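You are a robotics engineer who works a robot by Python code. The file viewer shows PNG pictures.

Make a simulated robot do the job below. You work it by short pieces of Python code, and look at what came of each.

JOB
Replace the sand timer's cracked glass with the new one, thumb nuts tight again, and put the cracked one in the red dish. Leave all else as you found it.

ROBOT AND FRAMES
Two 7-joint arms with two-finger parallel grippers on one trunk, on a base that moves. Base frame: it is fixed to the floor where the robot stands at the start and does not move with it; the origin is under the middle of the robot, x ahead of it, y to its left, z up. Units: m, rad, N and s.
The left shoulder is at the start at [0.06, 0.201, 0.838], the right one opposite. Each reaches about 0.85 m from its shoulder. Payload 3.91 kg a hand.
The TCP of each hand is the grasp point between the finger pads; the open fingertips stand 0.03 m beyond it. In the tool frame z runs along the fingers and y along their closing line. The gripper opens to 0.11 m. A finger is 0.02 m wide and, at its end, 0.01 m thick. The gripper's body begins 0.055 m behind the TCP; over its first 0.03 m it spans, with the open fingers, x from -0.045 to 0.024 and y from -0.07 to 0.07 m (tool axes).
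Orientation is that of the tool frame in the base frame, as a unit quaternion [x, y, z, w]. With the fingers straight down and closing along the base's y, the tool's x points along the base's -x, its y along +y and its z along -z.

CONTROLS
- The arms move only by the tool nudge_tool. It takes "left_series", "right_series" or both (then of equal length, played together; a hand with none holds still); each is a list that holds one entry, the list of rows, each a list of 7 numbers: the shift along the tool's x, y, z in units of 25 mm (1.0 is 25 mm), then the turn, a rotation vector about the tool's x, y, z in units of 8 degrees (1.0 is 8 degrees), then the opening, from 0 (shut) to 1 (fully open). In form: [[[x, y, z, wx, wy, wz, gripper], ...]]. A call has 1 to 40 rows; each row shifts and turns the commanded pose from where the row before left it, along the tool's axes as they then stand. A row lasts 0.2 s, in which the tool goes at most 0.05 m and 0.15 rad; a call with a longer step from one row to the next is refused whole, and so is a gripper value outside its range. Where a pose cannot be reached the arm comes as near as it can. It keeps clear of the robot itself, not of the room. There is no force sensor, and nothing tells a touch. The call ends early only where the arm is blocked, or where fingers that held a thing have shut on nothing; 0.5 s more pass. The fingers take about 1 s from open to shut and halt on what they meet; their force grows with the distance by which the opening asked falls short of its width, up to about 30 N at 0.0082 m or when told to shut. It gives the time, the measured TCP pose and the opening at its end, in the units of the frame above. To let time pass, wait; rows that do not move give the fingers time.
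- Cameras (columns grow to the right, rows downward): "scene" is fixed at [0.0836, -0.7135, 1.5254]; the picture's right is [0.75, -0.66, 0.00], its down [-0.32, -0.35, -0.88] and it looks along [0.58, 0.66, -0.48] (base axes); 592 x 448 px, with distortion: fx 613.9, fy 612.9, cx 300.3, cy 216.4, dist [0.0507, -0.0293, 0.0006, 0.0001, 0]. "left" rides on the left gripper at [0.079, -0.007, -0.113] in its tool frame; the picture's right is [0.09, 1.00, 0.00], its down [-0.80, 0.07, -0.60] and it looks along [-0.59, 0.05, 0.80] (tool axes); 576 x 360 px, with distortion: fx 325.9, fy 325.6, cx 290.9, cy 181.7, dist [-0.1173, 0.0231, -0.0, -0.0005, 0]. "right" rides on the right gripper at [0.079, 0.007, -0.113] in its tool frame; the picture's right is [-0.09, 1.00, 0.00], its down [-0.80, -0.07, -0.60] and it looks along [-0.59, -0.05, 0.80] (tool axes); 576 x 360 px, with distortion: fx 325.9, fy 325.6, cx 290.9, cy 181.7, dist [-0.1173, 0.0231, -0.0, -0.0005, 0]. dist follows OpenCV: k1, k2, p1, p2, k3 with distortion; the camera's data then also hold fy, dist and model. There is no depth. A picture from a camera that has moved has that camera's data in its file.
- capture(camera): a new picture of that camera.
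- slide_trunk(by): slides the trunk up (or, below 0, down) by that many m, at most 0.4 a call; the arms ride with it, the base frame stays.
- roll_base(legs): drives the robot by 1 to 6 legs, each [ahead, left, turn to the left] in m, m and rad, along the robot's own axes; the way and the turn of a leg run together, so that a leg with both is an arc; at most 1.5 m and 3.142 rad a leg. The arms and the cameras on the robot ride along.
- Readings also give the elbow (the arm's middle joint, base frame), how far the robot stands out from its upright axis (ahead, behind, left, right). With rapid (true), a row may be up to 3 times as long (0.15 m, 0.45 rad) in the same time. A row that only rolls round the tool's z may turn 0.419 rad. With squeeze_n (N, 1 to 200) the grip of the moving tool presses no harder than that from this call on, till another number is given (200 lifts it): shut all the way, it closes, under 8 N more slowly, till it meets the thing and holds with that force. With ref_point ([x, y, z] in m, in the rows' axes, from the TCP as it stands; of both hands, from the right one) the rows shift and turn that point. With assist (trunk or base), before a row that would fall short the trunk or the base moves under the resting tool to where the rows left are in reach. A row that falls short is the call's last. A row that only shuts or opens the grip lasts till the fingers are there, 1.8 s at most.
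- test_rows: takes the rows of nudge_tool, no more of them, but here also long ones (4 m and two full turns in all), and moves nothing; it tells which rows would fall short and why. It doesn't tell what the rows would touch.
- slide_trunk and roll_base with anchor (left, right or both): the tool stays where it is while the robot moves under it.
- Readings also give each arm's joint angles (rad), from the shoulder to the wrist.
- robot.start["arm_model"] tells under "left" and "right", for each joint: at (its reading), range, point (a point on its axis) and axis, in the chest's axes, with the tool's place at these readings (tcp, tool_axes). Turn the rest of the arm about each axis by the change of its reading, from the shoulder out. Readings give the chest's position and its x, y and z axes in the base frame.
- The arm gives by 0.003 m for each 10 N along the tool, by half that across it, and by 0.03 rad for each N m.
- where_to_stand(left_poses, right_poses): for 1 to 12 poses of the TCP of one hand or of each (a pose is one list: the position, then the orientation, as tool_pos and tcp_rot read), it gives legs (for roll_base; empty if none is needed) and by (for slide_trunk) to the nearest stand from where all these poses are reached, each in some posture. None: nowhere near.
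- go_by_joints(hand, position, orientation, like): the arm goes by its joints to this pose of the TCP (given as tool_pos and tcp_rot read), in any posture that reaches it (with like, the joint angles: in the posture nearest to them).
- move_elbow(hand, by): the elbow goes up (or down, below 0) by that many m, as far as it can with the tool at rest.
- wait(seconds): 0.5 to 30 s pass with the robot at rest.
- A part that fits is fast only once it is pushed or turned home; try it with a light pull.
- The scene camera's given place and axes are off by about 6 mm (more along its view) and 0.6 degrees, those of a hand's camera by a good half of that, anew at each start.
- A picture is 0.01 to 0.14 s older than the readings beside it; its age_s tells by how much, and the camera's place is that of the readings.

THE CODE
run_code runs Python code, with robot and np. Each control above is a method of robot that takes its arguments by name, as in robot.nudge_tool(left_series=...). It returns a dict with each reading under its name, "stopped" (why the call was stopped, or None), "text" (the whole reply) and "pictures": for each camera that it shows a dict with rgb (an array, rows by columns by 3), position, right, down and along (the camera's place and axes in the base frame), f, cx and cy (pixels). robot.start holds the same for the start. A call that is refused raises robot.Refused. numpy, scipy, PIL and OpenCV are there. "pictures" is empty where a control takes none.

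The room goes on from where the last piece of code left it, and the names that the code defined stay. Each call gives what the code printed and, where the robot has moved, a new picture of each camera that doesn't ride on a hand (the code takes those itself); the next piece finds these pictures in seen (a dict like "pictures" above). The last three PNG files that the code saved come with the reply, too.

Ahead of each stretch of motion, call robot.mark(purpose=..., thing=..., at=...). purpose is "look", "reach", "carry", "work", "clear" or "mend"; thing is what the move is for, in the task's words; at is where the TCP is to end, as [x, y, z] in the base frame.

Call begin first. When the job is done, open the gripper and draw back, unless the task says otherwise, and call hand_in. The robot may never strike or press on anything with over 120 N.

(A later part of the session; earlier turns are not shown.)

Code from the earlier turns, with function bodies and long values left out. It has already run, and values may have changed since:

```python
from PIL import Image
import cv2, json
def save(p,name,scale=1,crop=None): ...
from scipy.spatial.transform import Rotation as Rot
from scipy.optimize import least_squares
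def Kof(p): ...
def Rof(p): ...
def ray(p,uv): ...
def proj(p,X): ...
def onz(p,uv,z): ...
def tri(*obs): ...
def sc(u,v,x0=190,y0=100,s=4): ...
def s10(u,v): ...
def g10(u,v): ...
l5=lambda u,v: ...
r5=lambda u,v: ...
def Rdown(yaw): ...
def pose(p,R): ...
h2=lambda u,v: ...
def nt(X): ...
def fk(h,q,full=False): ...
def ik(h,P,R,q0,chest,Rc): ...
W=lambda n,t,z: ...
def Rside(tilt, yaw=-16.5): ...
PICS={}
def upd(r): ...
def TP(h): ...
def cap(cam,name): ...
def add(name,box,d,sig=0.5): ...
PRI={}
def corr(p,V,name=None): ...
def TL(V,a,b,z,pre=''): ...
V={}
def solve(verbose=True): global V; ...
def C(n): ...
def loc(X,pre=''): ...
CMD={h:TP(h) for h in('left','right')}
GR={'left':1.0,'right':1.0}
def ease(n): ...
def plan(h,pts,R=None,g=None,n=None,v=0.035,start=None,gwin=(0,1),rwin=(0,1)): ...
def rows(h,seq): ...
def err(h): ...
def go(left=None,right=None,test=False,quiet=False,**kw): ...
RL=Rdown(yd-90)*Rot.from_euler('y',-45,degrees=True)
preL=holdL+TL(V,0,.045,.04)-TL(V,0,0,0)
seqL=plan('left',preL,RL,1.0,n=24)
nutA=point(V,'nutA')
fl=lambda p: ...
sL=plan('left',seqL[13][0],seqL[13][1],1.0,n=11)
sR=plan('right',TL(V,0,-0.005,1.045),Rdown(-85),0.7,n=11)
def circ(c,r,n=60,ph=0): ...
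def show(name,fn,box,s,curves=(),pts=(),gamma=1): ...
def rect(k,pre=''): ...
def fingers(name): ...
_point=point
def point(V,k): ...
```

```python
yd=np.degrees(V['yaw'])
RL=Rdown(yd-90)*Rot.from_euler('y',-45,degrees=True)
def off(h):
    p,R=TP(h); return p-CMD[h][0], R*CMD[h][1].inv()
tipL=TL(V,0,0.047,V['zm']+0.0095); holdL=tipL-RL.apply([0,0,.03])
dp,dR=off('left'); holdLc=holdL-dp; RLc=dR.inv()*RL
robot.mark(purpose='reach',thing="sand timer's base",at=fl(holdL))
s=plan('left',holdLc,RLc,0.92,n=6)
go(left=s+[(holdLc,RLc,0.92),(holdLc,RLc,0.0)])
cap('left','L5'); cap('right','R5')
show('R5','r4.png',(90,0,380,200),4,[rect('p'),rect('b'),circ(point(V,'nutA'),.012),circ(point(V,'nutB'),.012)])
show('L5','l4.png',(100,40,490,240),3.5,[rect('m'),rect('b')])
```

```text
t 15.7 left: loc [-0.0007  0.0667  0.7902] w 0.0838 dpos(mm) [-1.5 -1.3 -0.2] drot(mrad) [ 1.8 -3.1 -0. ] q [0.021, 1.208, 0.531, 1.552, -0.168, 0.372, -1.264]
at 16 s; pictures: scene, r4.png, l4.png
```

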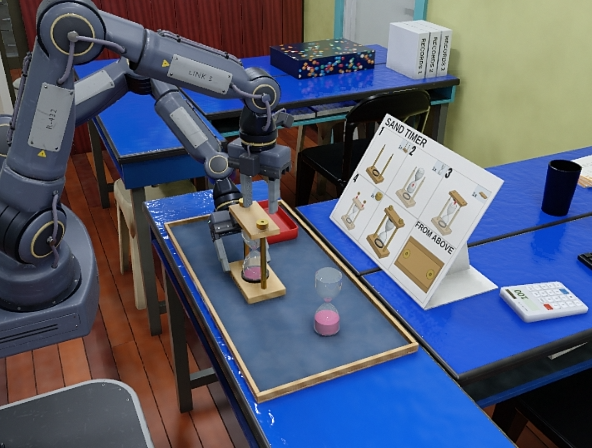

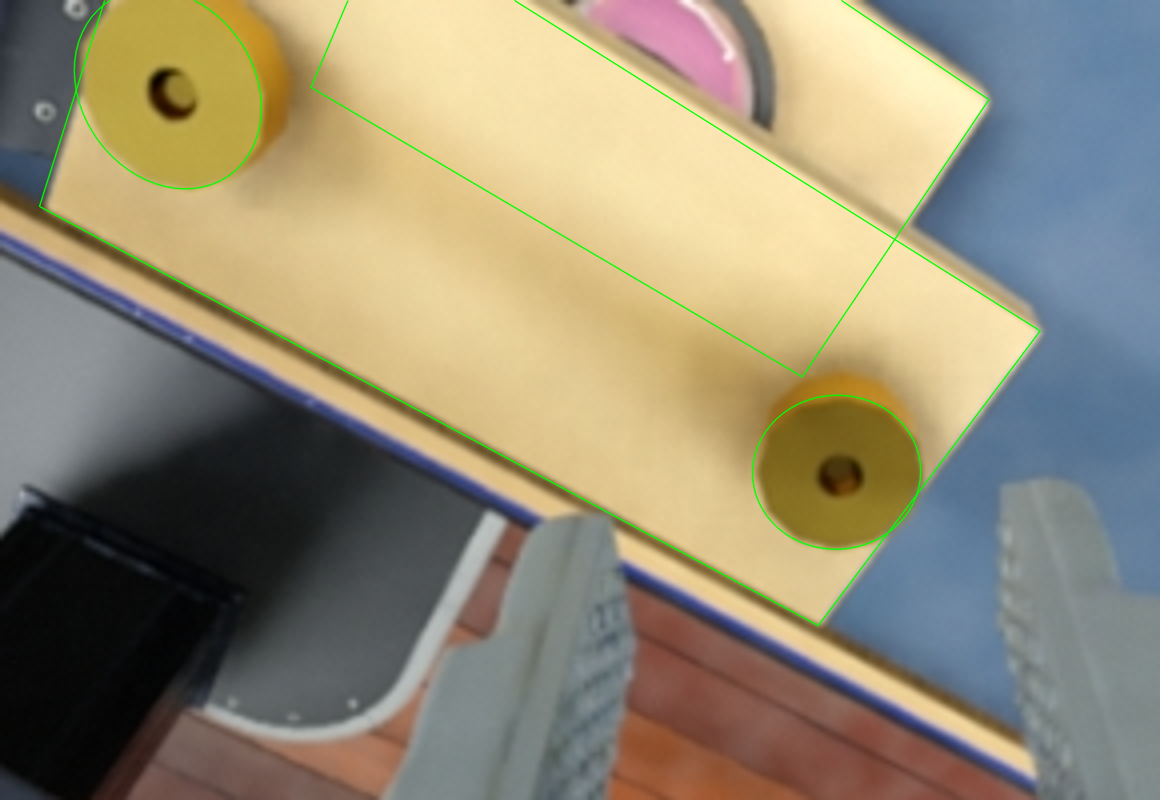

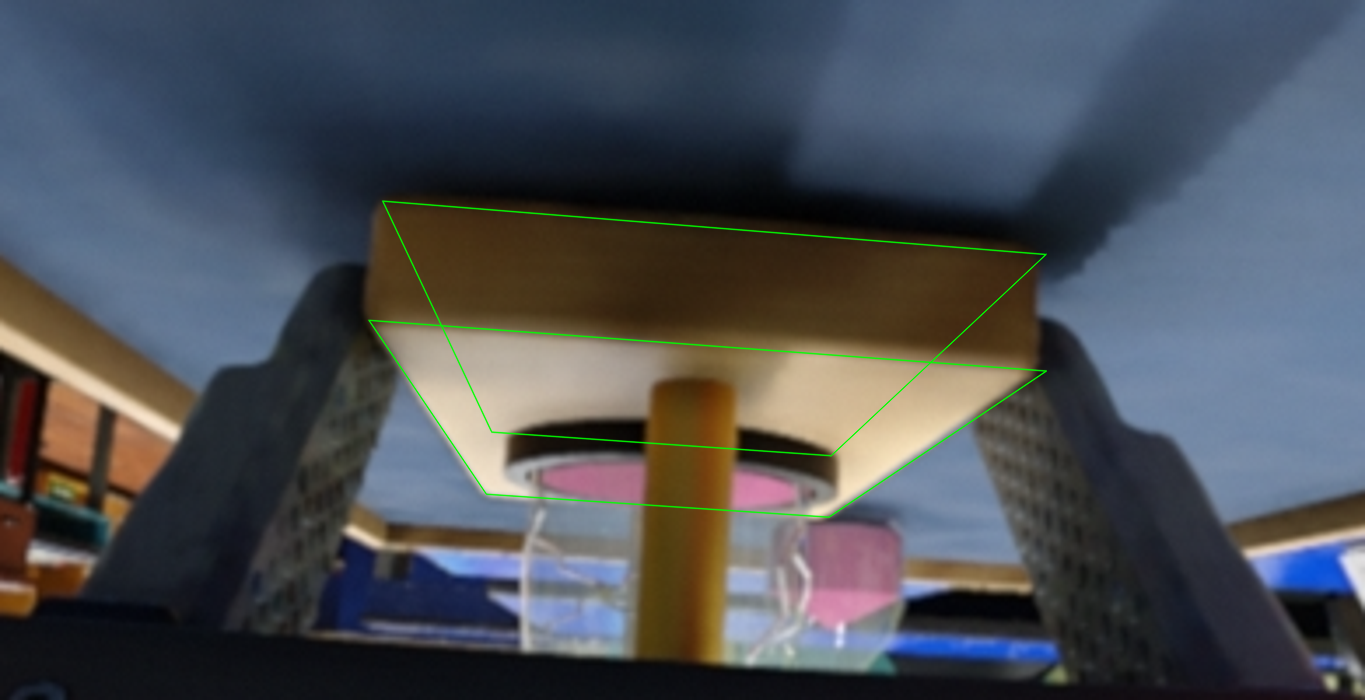

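```python
from scipy.ndimage import map_coordinates, gaussian_filter
from scipy.optimize import minimize
def samp(p,X,img=None):
    uv=proj(p,X.reshape(-1,3)); a=np.asarray(p['rgb']).astype(float) if img is None else img
    return np.stack([map_coordinates(a[...,c],[uv[:,1],uv[:,0]],order=1,mode='nearest') for c in range(3)],-1).reshape(*X.shape[:-1],3)
def topview(name,c,half=.02,N=500):
    g=np.linspace(-half,half,N); X=np.array(c)+np.stack([*np.meshgrid(g,-g),np.zeros((N,N))],-1)
    uv=proj(C(name),X.reshape(-1,3)).reshape(N,N,2).astype(np.float32)
    return cv2.remap(np.asarray(PICS[name]['rgb']).astype(np.uint8),uv[...,0],uv[...,1],cv2.INTER_CUBIC)
def fitnut(name,c):
    p=C(name); a=np.radians(np.arange(0,360,3.)); rr=np.linspace(.0098,.0135,38); c=np.array(c,float)
    for it in range(3):
        X=c+np.stack([np.outer(np.cos(a),rr),np.outer(np.sin(a),rr),np.zeros((len(a),len(rr)))],-1)
        g=np.linalg.norm(gaussian_filter(samp(p,X),(0,3,0),order=(0,1,0),mode='nearest'),axis=2)
        w=np.clip(g-0.7*g.max(1,keepdims=True),0,None); r=(w*rr).sum(1)/(w.sum(1)+1e-9); wt=np.clip(g.max(1)/np.median(g.max(1)),0,1)
        A=np.c_[np.ones_like(a),np.cos(a),np.sin(a),np.cos(12*a),np.sin(12*a)]
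        x=least_squares(lambda x:(A@x-r)*wt*1000,[.0115,0,0,0,0],loss='cauchy',f_scale=.15).x; c[:2]+=x[1:3]
    return c,x[0],np.degrees(np.arctan2(x[4],x[3]))/12%30,np.hypot(x[3],x[4])
ims=[]
for n in('R3','R4','R5'):
    row=[]
    for k in('nutA','nutB'):
        c,r,ph,am=fitnut(n,point(V,k)); print(n,k,loc(c),round(r,5),round(ph,1),round(am*1000,2)); row.append(topview(n,point(V,k),N=400))
    ims.append(np.vstack(row))
Image.fromarray(np.hstack(ims)).save('t.png')
```

```text
R3 nutA [ 0.0001 -0.0502  0.9335] 0.01225 12.6 0.13
R3 nutB [0.     0.0498 0.9335] 0.0118 13.3 0.13
R4 nutA [-0.0001 -0.0499  0.9335] 0.01166 13.3 0.11
R4 nutB [-0.0002  0.0499  0.9335] 0.01179 13.2 0.16
R5 nutA [ 0.0001 -0.0504  0.9335] 0.01163 13.3 0.13
R5 nutB [0.0001 0.0493 0.9335] 0.01177 13.3 0.15
at 16 s; pictures: t.png
```

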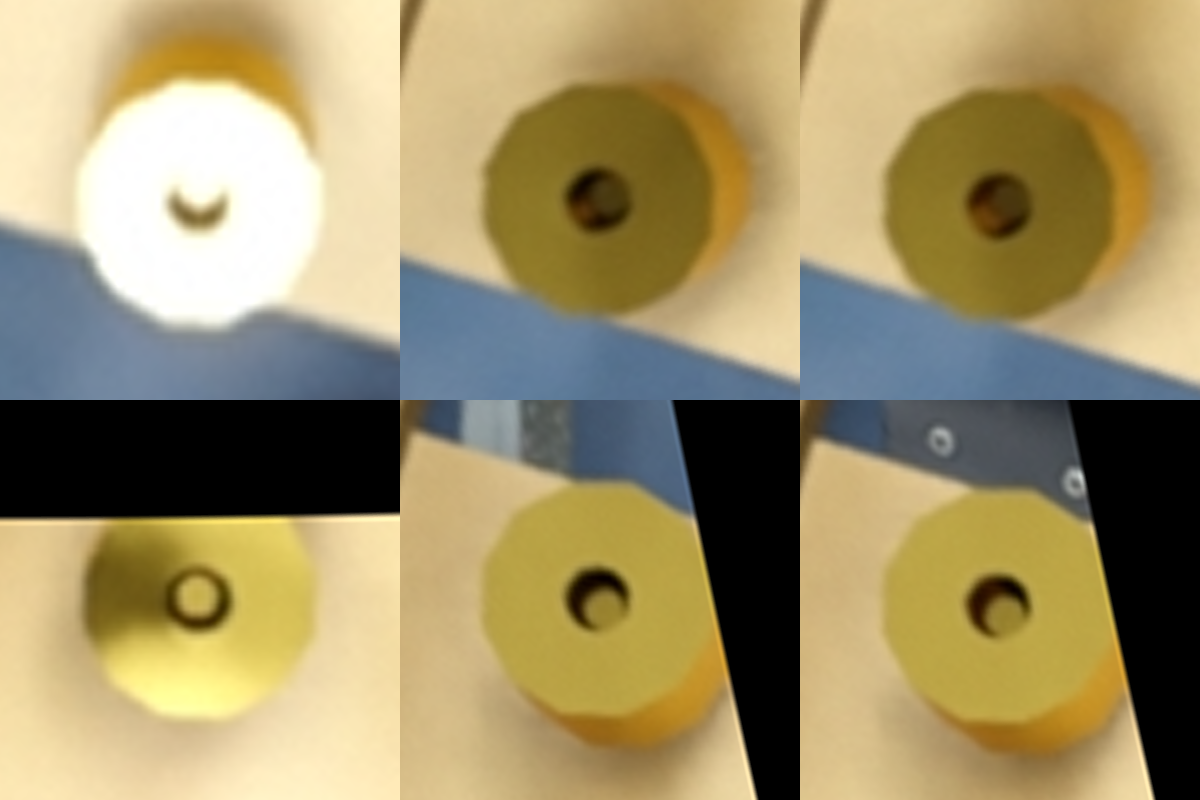

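```python
nutA=TL(V,0,-0.0501,V['zn']); zg=V['zp']+0.003+0.03
dp,dR=off('right'); DP=dp*0.7; DR=Rot.from_rotvec(dR.as_rotvec()*0.7)
def rc(P,yaw): return np.array(P)-DP, DR.inv()*Rdown(yaw)
YAW=-151.7
robot.mark(purpose='reach',thing='thumb nut',at=fl([*nutA[:2],zg]))
P,R=rc([*nutA[:2],zg],YAW)
go(right=plan('right',P,R,0.33,n=5))
cap('right','R6'); c,r,ph,am=fitnut('R6',nutA); print(loc(c),ph,'tip',loc(TP('right')[0]+TP('right')[1].apply([0,0,.022])))
show('R6','r.png',(200,70,400,220),6,[rect('p'),circ(nutA,.012)]+fingers('R6'))
```

```text
t 17.0 right: loc [-0.0001 -0.0491  0.9522] w 0.0358 dpos(mm) [-0.4  1.1  0.1] drot(mrad) [ 6.7  2.8 -3.1] q [-0.55, 0.529, -0.728, 1.634, -0.005, 1.063, 2.272]
[ 0.     -0.0507  0.9335] 12.419652047660252 tip [-0.0003 -0.049   0.9302]
at 17 s; pictures: scene, r.png
```

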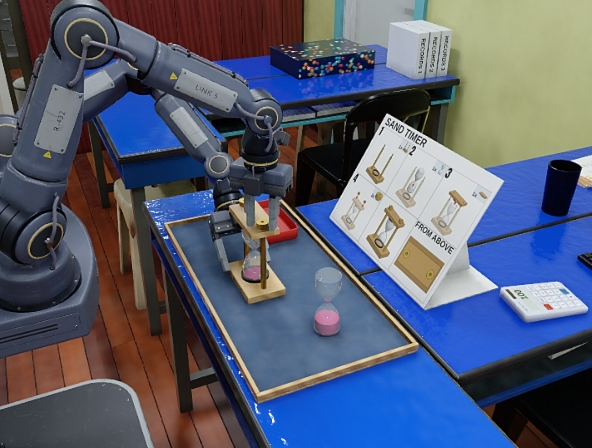

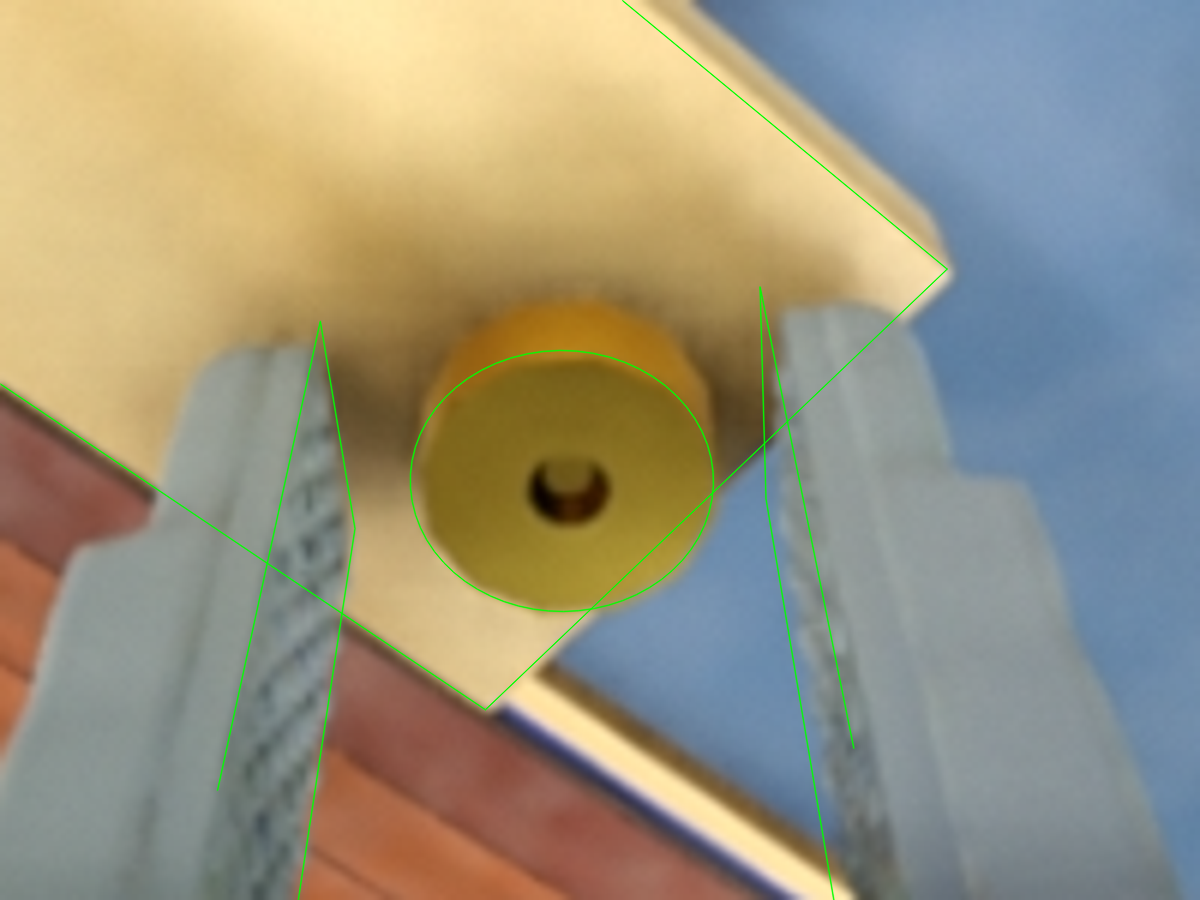

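```python
ea=TL(V,1,0,0)-TL(V,0,0,0); eb=TL(V,0,1,0)-TL(V,0,0,0); ez=np.array([0,0,1.])
def roll(start,deg,n=None,g=None,dz=0):
    # deg>0: anticlockwise from above
    P,R,g0=start; g=g0 if g is None else g
    if n is None: n=int(np.ceil(abs(deg)/23.5))+2
    return [(P+R.apply([0,0,-dz*s]),R*Rot.from_euler('z',-deg*s,degrees=True),g) for s in ease(n)]
cur=lambda h='right':(*CMD[h],GR[h])
P=CMD['right'][0]-0.001*eb; R=Rdown(YAW)
robot.mark(purpose='work',thing='thumb nut',at=fl(P))
go(right=[(P,R,0.28),(P,R,0.0)])
cap('right','R7'); c,r,ph,am=fitnut('R7',nutA); print(loc(c),ph)
go(right=roll(cur(),45,n=7)); YAW+=45
print(err('left'))
cap('right','R8'); c,r,ph,am=fitnut('R8',nutA); print(loc(c),ph,am)
show('R8','r.png',(150,20,450,220),4,[rect('p'),circ(nutA,.012)])
Image.fromarray(np.hstack([topview(n,nutA) for n in('R7','R8')])).save('t.png')
```

```text
t 18.1 right: loc [-0.     -0.0517  0.9536] w 0.023 dpos(mm) [-0.8 -0.5  1.5] drot(mrad) [-1.4 -2.4 -7.4] q [-0.553, 0.524, -0.731, 1.641, -0.01, 1.054, 2.274]
[-0.0005 -0.0512  0.9335] 12.892079942719574
t 20.0 right: loc [ 0.0004 -0.0516  0.9544] w 0.023 dpos(mm) [-0.4 -0.6  2.3] drot(mrad) [ 1.2 -1.6  2.1] q [-0.424, 0.48, -0.545, 1.637, -0.122, 1.061, 1.569]
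left: loc [-0.0005  0.0671  0.7902] w 0.0838 dpos(mm) [-1.2 -1.  -0.2] drot(mrad) [-1.7 -5.7 -0.3] q [0.023, 1.208, 0.532, 1.552, -0.168, 0.374, -1.265]
[-0.0002 -0.0503  0.9335] 28.089385046351552 0.00013008285366468848
at 20 s; pictures: scene, r.png, t.png
```

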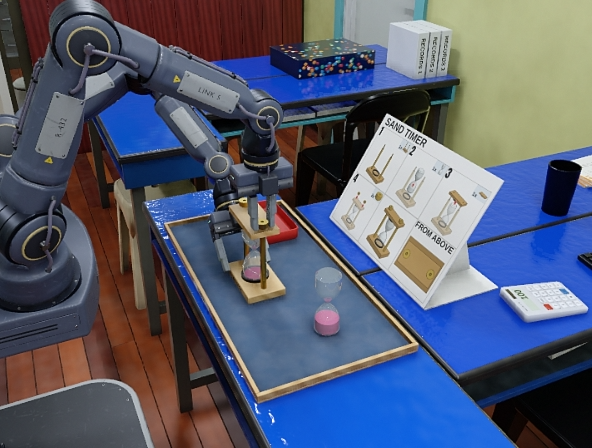

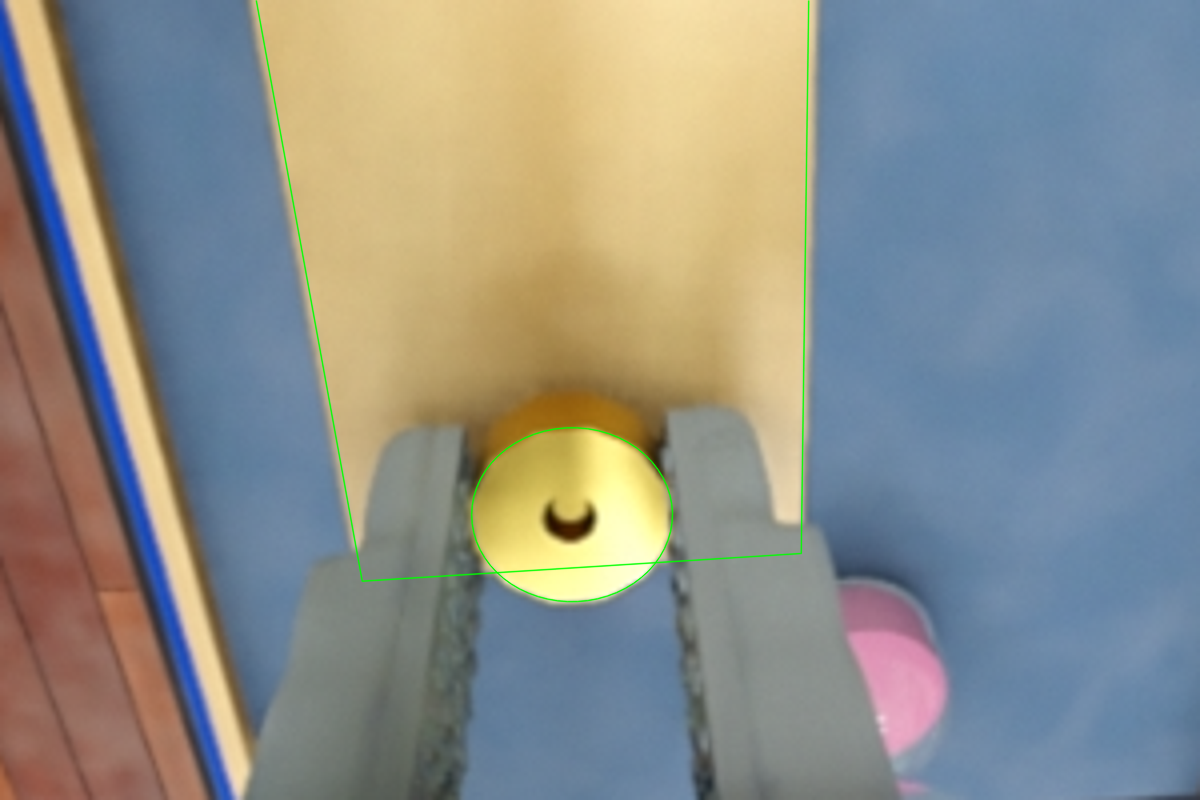

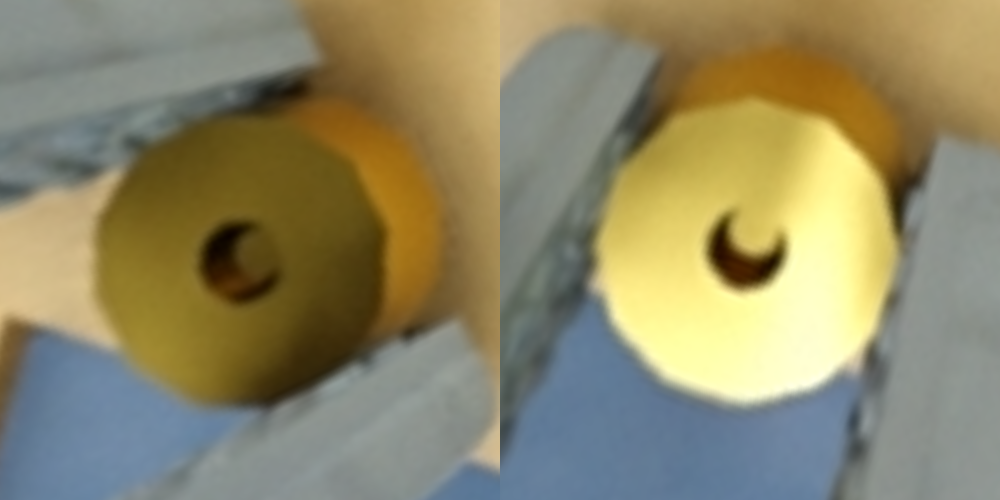

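```python
P=CMD['right'][0]+0.0007*eb+0.0005*ez
s=[(P,Rdown(YAW+8),0.0)]
s+=roll(s[-1],247,n=13)
go(right=s); YAW+=255
print(YAW,err('left'))
cap('right','R9'); c,r,ph,am=fitnut('R9',nutA); print(loc(c),r,ph,am)
show('R9','r.png',(150,20,450,220),4,[rect('p'),circ(nutA,.012)])
Image.fromarray(np.hstack([topview(n,nutA) for n in('R8','R9')])).save('t.png')
save(cap('scene','S9'),'s.png',10,(215,185,305,260))
```

```text
t 23.1 right: loc [-0.0015 -0.0495  0.9557] w 0.023 dpos(mm) [-1.8  1.4  3.1] drot(mrad) [5.5 4.7 4.6] q [0.216, 0.452, 0.332, 1.632, -0.534, 1.173, -2.553]
148.3 left: loc [-0.0006  0.0671  0.7903] w 0.0838 dpos(mm) [-1.3 -1.  -0.1] drot(mrad) [ 2.1 -1.6 -3.7] q [0.024, 1.21, 0.534, 1.546, -0.168, 0.38, -1.267]
[-0.0017 -0.0504  0.9335] 0.011863509460411805 12.919631827379517 0.00015657797825784854
at 23 s; pictures: scene, r.png, t.png, s.png
```

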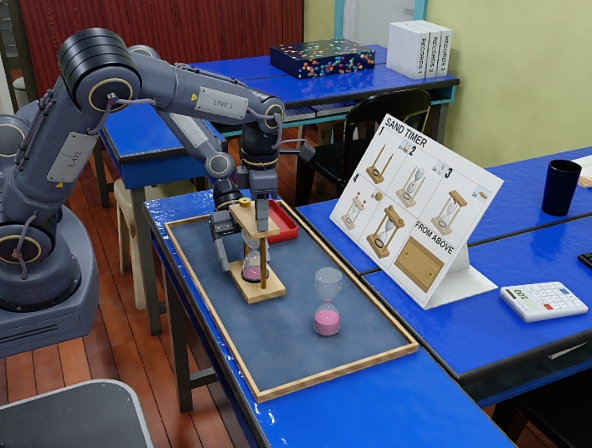

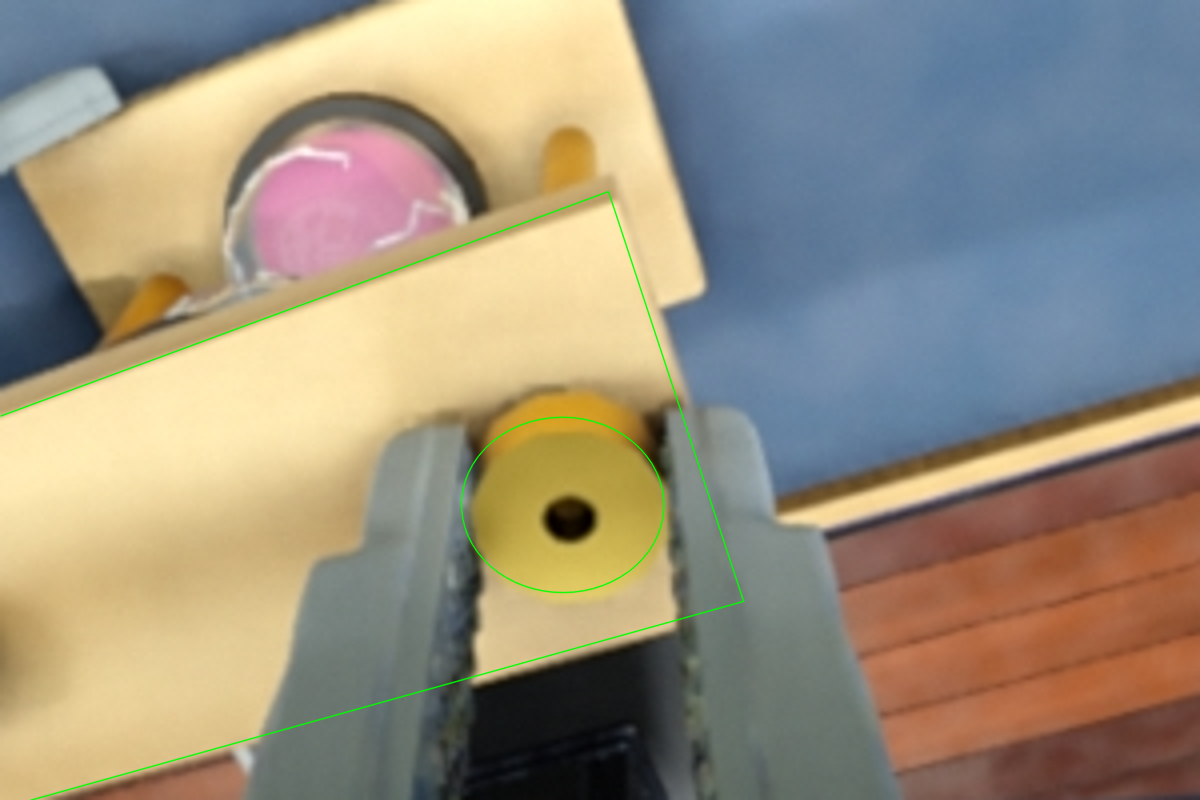

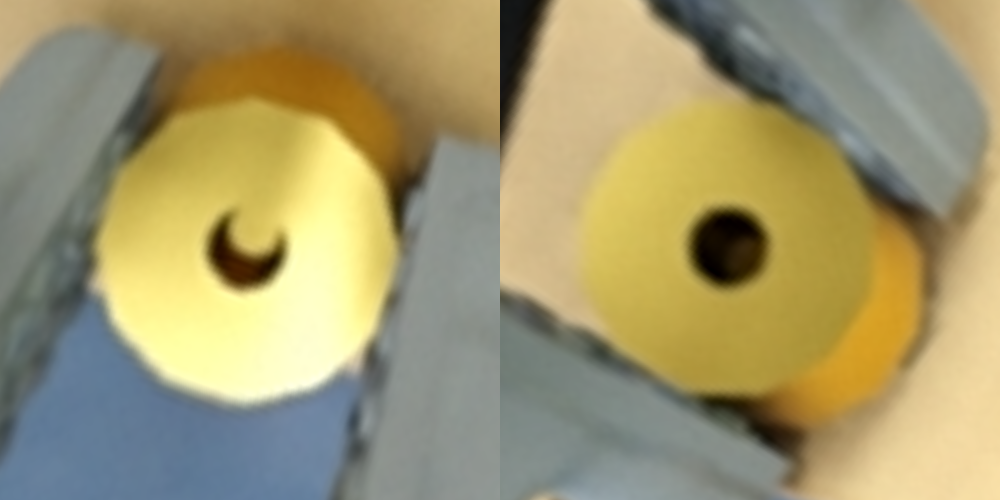

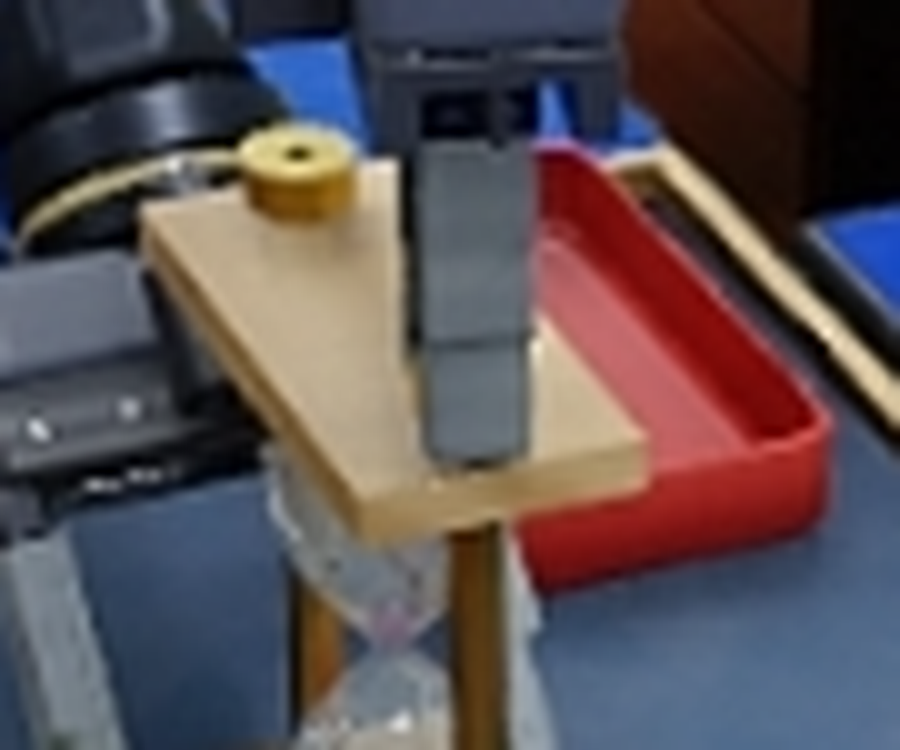

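```python
TURN={'A':300}
def fitplate(name,z=None,init=(0,0,0),mask=None,verbose=False):
    # shift (a,b,yaw) of the plate's top outline against the model, in this picture
    p=C(name); z=V['zp'] if z is None else z; x=np.array(init,float); E=[]
    for s in(-1,1):
        E+=[(s*V['pw'],b,s,0) for b in np.arange(-.063,.0631,.002)]+[(a,s*V['pl'],0,s) for a in np.arange(-.027,.0271,.002)]
    E=np.array(E); dd=np.linspace(-.0022,.0022,45)
    for it in range(3):
        cs,sn=np.cos(x[2]),np.sin(x[2]); A=E[:,0]*cs-E[:,1]*sn+x[0]; B=E[:,0]*sn+E[:,1]*cs+x[1]
        X0=TL(V,0,0,z)+np.outer(A,ea)+np.outer(B,eb); N=np.outer(E[:,2],ea)+np.outer(E[:,3],eb)
        uv=proj(p,X0); I=samp(p,X0[:,None]+N[:,None]*dd[None,:,None])
        sil=((p['position']-X0)*N).sum(1)<0
        ok=sil&(uv[:,0]>5)&(uv[:,0]<570)&(uv[:,1]>5)&(uv[:,1]<205)&(I[:,2,0]-I[:,2,2]>25)&(I[:,-3,0]-I[:,-3,2]<0)
        if mask is not None: ok&=mask(uv)
        g=np.linalg.norm(gaussian_filter(I,(0,3,0),order=(0,1,0),mode='nearest'),axis=2)
        w=np.clip(g-0.7*g.max(1,keepdims=True),0,None); d=(w*dd).sum(1)/(w.sum(1)+1e-9)
        J=np.c_[E[:,2],E[:,3],E[:,0]*E[:,3]-E[:,1]*E[:,2]]
        x=x+least_squares(lambda u:np.r_[(J[ok]@u-d[ok])*1000,u*[10,10,1]],[0,0,0],loss='cauchy',f_scale=.15).x
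    return x,[int((ok&(E[:,2]==a)&(E[:,3]==b)).sum()) for a,b in((-1,0),(1,0),(0,-1),(0,1))]
def rewind(deg,g=0.31):
    global YAW
    s=[(*CMD['right'],g)]; s+=roll(s[-1],deg); YAW+=deg; return s
s=rewind(-330)
go(right=s)
cap('right','R10'); cap('scene','S10')
for n,h in(('R5',0),('R6',0),('R7',0),('R10',.002)):
    c,r,ph,am=fitnut(n,nutA+h*ez); x,k=fitplate(n); print(n,loc(c),round(r,5),round(ph,1),x,k)
show('R10','r.png',(150,20,450,220),4,[rect('p'),circ(nutA+.002*ez,.012)])
save(PICS['S10'],'s.png',10,(215,185,305,260))
```

```text
t 27.6 right: loc [-0.0002 -0.05    0.9554] w 0.0342 dpos(mm) [-0.7  0.5  2.8] drot(mrad) [ 4.  -0.1 -2.3] q [-0.635, 0.572, -0.867, 1.635, 0.094, 1.063, 2.712]
R5 [ 0.0001 -0.0504  0.9335] 0.01163 13.3 [ 0.0002 -0.0004 -0.0002] [0, 0, 28, 13]
R6 [ 0.     -0.0507  0.9335] 0.0117 12.4 [ 0.     -0.0007 -0.0037] [35, 0, 13, 5]
R7 [-0.0005 -0.0512  0.9335] 0.01177 12.9 [-0.0006 -0.0015  0.0056] [36, 0, 14, 4]
R10 [-0.0009 -0.0515  0.9355] 0.01162 12.4 [-0.001  -0.0012 -0.0104] [20, 0, 16, 13]
at 28 s; pictures: scene, r.png, s.png
```

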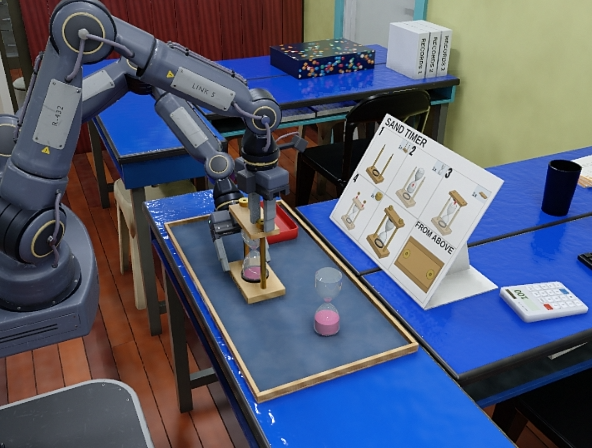

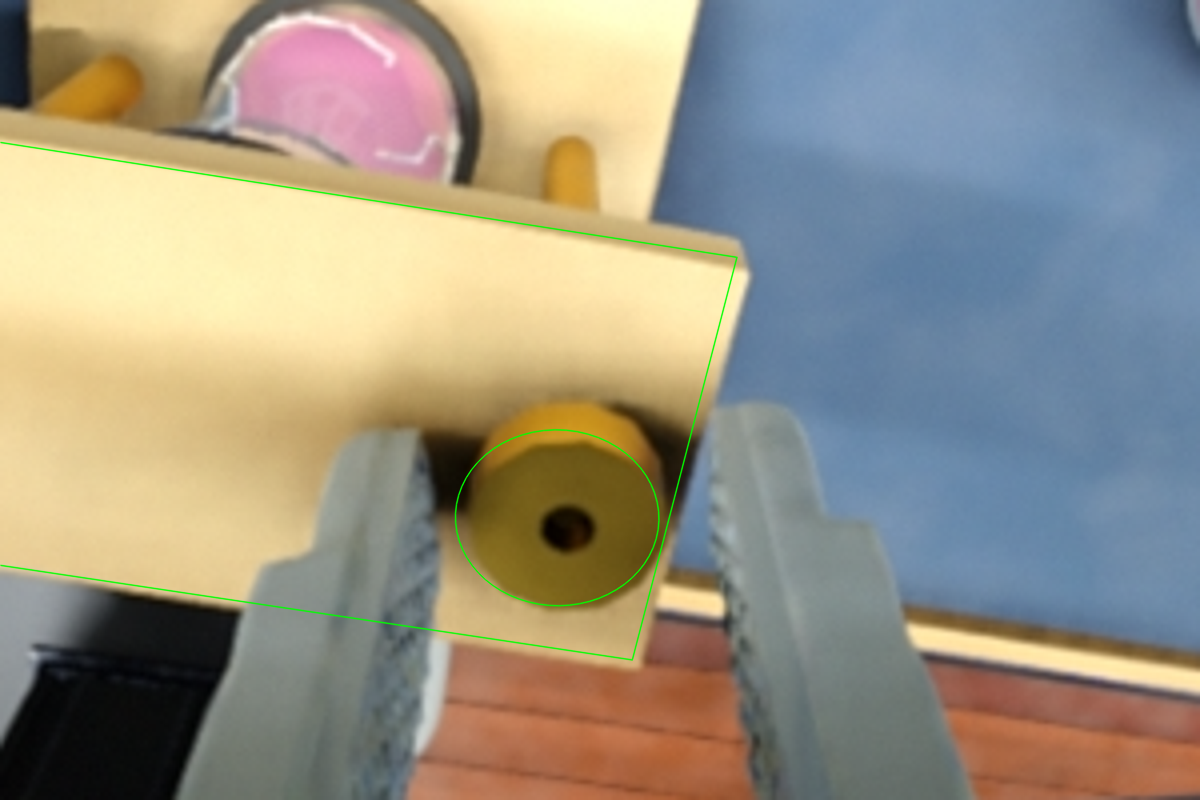

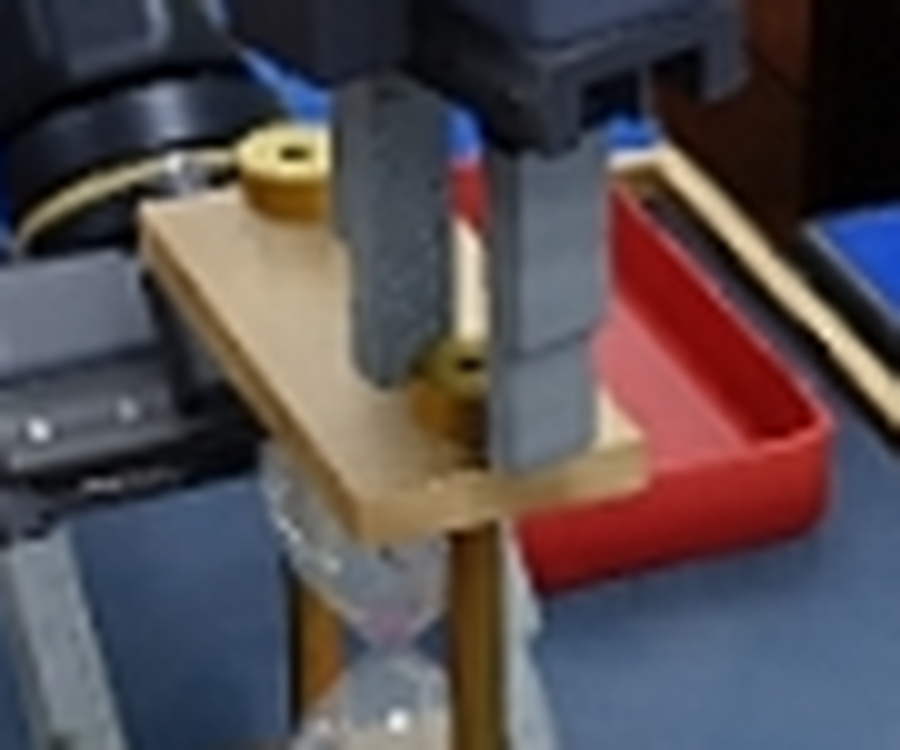

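```python
def sync(h,kr=0.0):
    p,R=TP(h); CMD[h]=(p,Rot.from_rotvec((R*CMD[h][1].inv()).as_rotvec()*kr)*CMD[h][1])
def nutstate(name,k,h0):
    sb=-1 if k=='A' else 1; x,cnt=fitplate(name)
    axis=TL(V,x[0]-sb*.05*x[2],sb*.05+x[1],V['zn']+h0)
    c,r,ph,am=fitnut(name,axis); d=c-C(name)['position']; u=d[:2]/-d[2]
    h=h0+((c-axis)[:2]@u)/(u@u); c2=c.copy(); c2[:2]-=u*(h-h0); c2[2]=V['zn']+h
    P,R=PICS[name]['R']; tip=P+R.apply([0,0,.02])
    print(name,'rise mm',round(h*1000,2),'r',round(r*1000,2),'phase',round(ph,1),'nut',loc(c2),'tip',loc(tip),'plate',x,cnt); return c2,h,ph,tip
c2,h,ph,tip=nutstate('R10','A',.001)
sync('right',.5); P=CMD['right'][0]+(c2-tip)*[.65,.65,0]-.0007*ez; R=Rdown(YAW)
s=[(P,R,0.26),(P,R,0.0)]
try:
    go(right=s+roll(s[-1],330,dz=.0009))
except robot.Refused as e:
    print('refused',e); go(right=s+roll(s[-1],330))
YAW+=330; TURN['A']+=330
cap('right','R11'); nutstate('R11','A',.002)
show('R11','r.png',(150,20,450,220),4,[rect('p'),circ(nutA+.002*ez,.012)])
```

```text
R10 rise mm 0.97 r 11.71 phase 12.3 nut [-0.0015 -0.0516  0.9345] tip [-0.0002 -0.05    0.9354] plate [-0.001  -0.0012 -0.0104] [20, 0, 16, 13]
t 32.0 right: loc [-0.0023 -0.05    0.9553] w 0.0214 dpos(mm) [-0.9  1.5 -0.3] drot(mrad) [3.  3.3 4.6] q [0.213, 0.449, 0.325, 1.637, -0.532, 1.168, -2.555]
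R11 rise mm 1.98 r 11.81 phase 20.6 nut [-0.0005 -0.0514  0.9355] tip [-0.0024 -0.0499  0.9353] plate [ 0.0003 -0.0005 -0.0095] [2, 0, 0, 12]
at 32 s; pictures: scene, r.png
```

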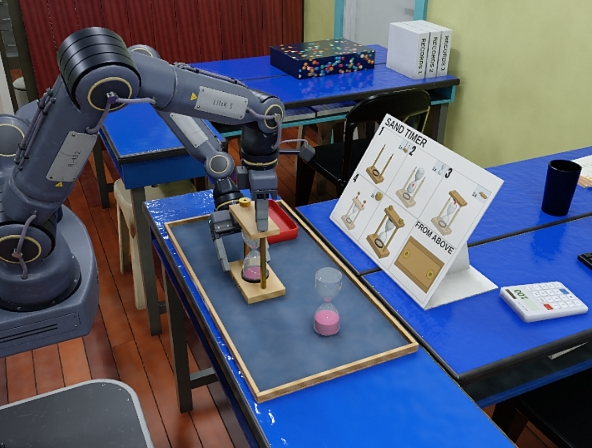

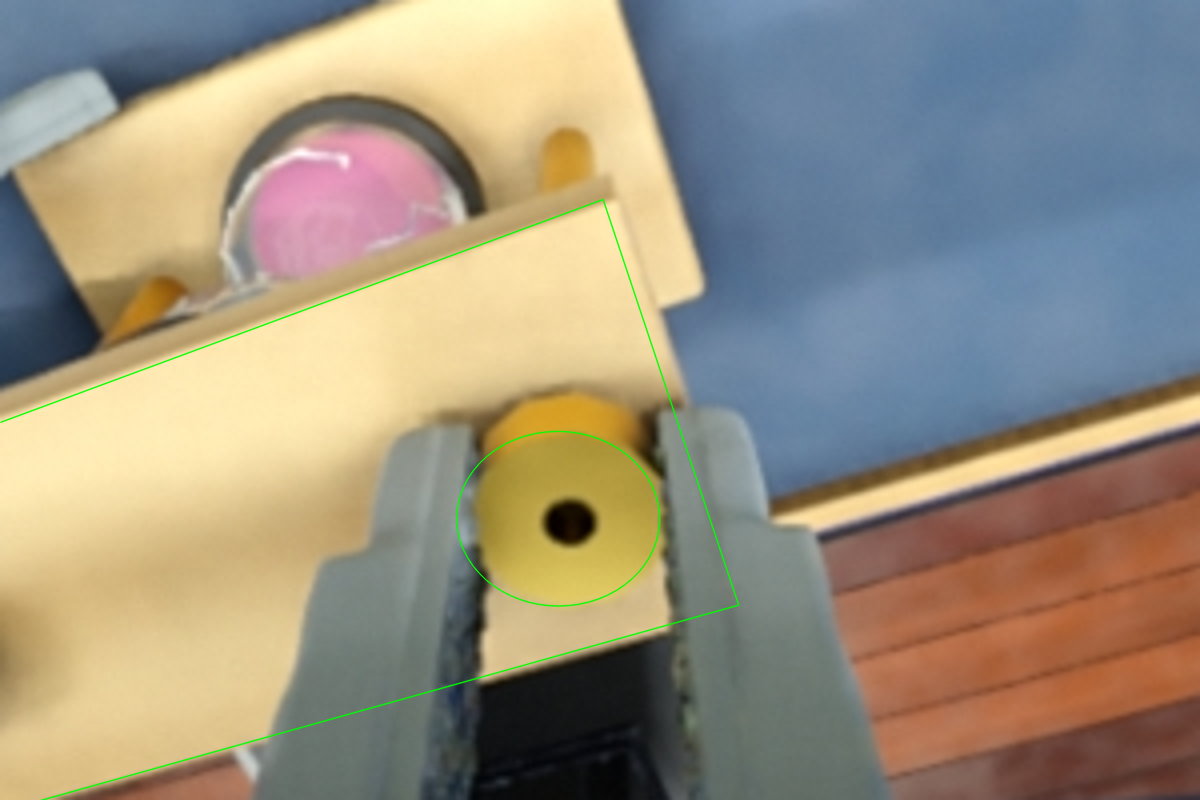

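```python
go(right=rewind(-330))
cap('right','R12'); cap('scene','S12')
c2,h,ph,tip=nutstate('R12','A',.002)
def pair(names,box,s,fn):
    Image.fromarray(np.hstack([np.array(Image.fromarray(np.asarray(PICS[n]['rgb']).astype(np.uint8)).crop(box).resize((int((box[2]-box[0])*s),int((box[3]-box[1])*s)),Image.BICUBIC)) for n in names])).save(fn)
pair(['R10','R12'],(230,60,360,210),5.5,'r.png'); pair(['S0','S10','S12'],(245,205,285,245),12,'s.png')
```

```text
t 36.6 right: loc [-0.0013 -0.0513  0.954 ] w 0.0345 dpos(mm) [-0.3 -0.1 -1.6] drot(mrad) [ 2.1  4.  -2.3] q [-0.614, 0.562, -0.836, 1.635, 0.068, 1.061, 2.731]
R12 rise mm 1.56 r 11.62 phase 20.6 nut [-0.0006 -0.0508  0.9351] tip [-0.0014 -0.0513  0.934 ] plate [-0.0002 -0.0007 -0.0092] [19, 0, 18, 14]
at 37 s; pictures: scene, r.png, s.png
```

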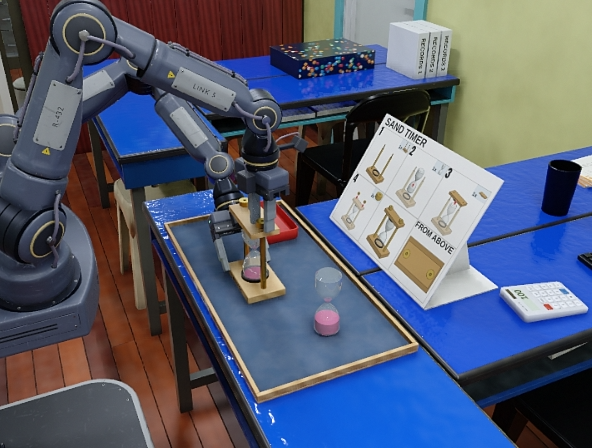

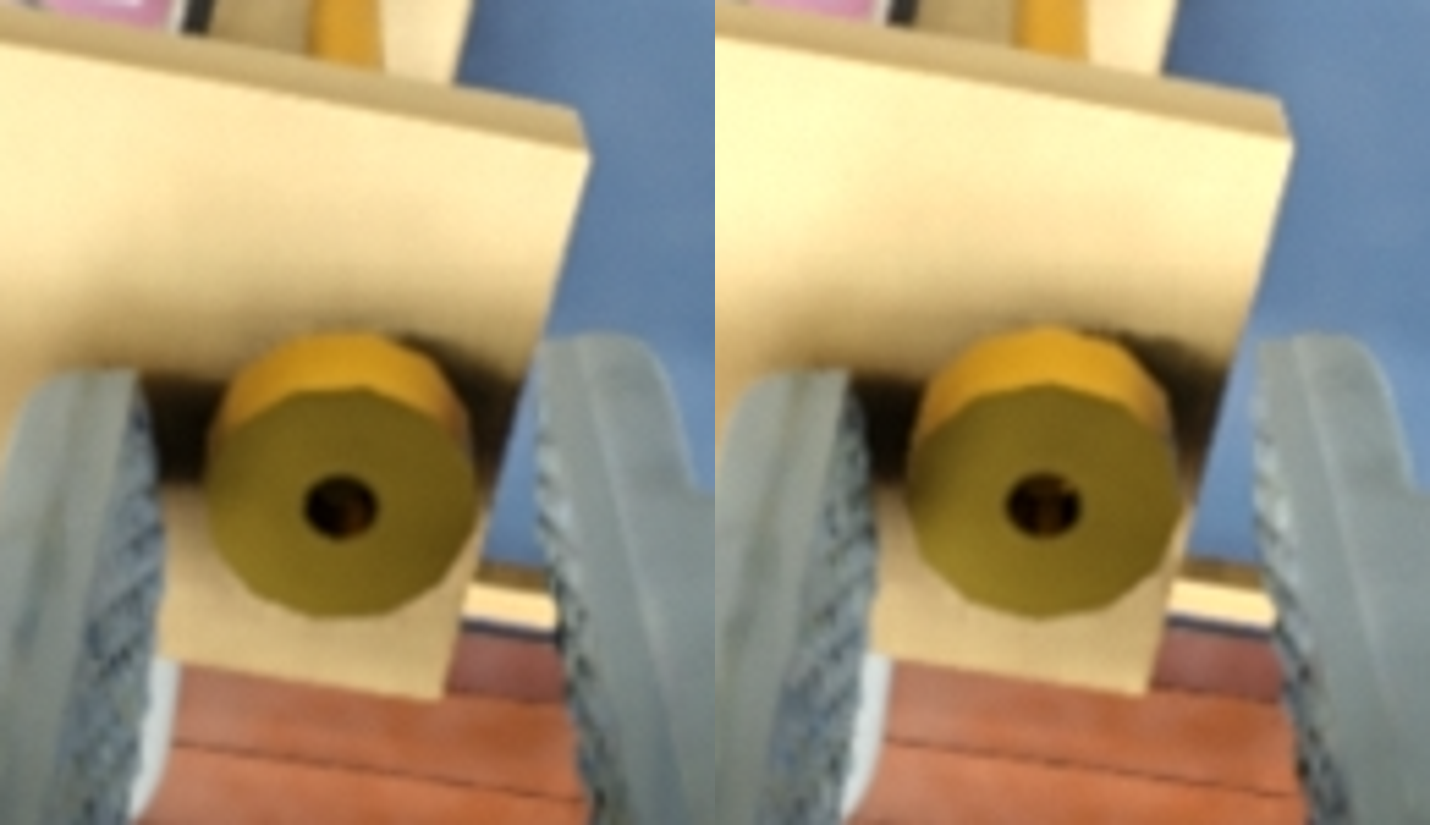

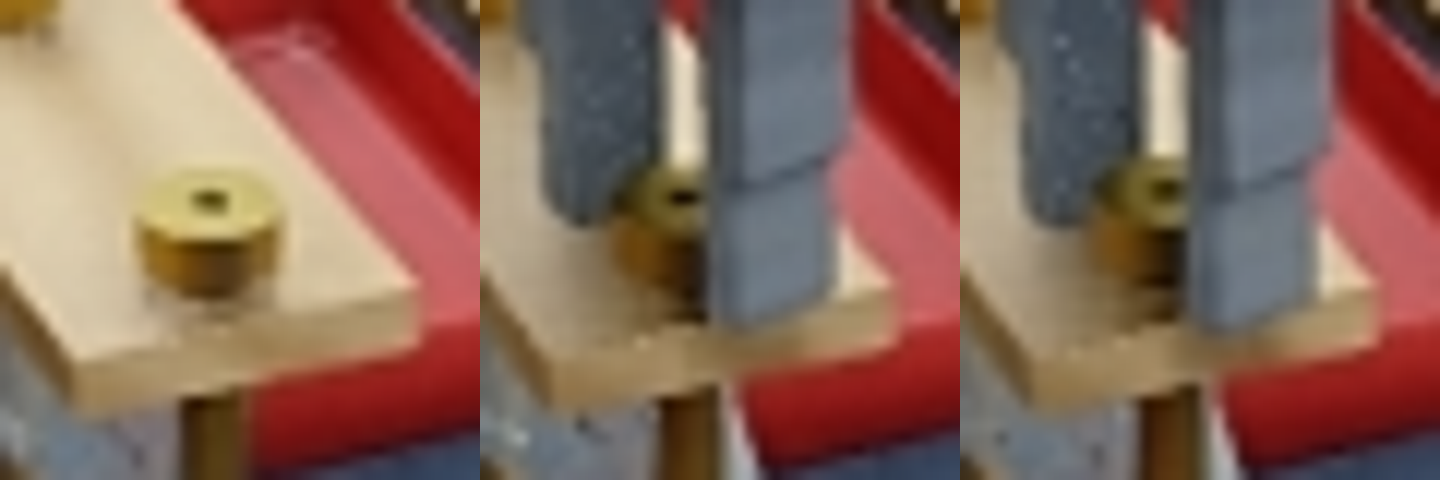

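```python
sync('right',.5); P=CMD['right'][0]+(c2-tip)*[.5,.5,0]+.0003*ez; R=Rdown(YAW)
s=[(P,R,0.26),(P,R,0.0)]
go(right=s+roll(s[-1],40,n=4,dz=.003)); YAW+=40; TURN['A']+=40
print(err('left'))
cap('right','R13'); cap('left','L13'); cap('scene','S13')
c2,h,ph,tip=nutstate('R13','A',.003)
pair(['R12','R13'],(230,60,360,210),5.5,'r.png'); pair(['L5','L13'],(180,70,420,230),3,'l.png'); pair(['S12','S13'],(215,185,305,310),7,'s.png')
```

```text
t 38.7 right: loc [-0.0004 -0.0517  0.9537] w 0.0226 dpos(mm) [ 0.4 -0.7 -3.6] drot(mrad) [5.7 2.  6. ] q [-0.508, 0.508, -0.665, 1.637, -0.045, 1.061, 2.119]
left: loc [0.0002 0.0664 0.7908] w 0.0838 dpos(mm) [-0.7 -1.9  0.4] drot(mrad) [-2.8 -4.2 -0.7] q [0.026, 1.21, 0.534, 1.552, -0.168, 0.374, -1.267]
R13 rise mm 0.18 r 11.62 phase 28.7 nut [ 0.0007 -0.0514  0.9337] tip [-0.0004 -0.0516  0.9337] plate [ 0.     -0.0006 -0.006 ] [0, 0, 10, 0]
at 39 s; pictures: scene, r.png, l.png, s.png
```

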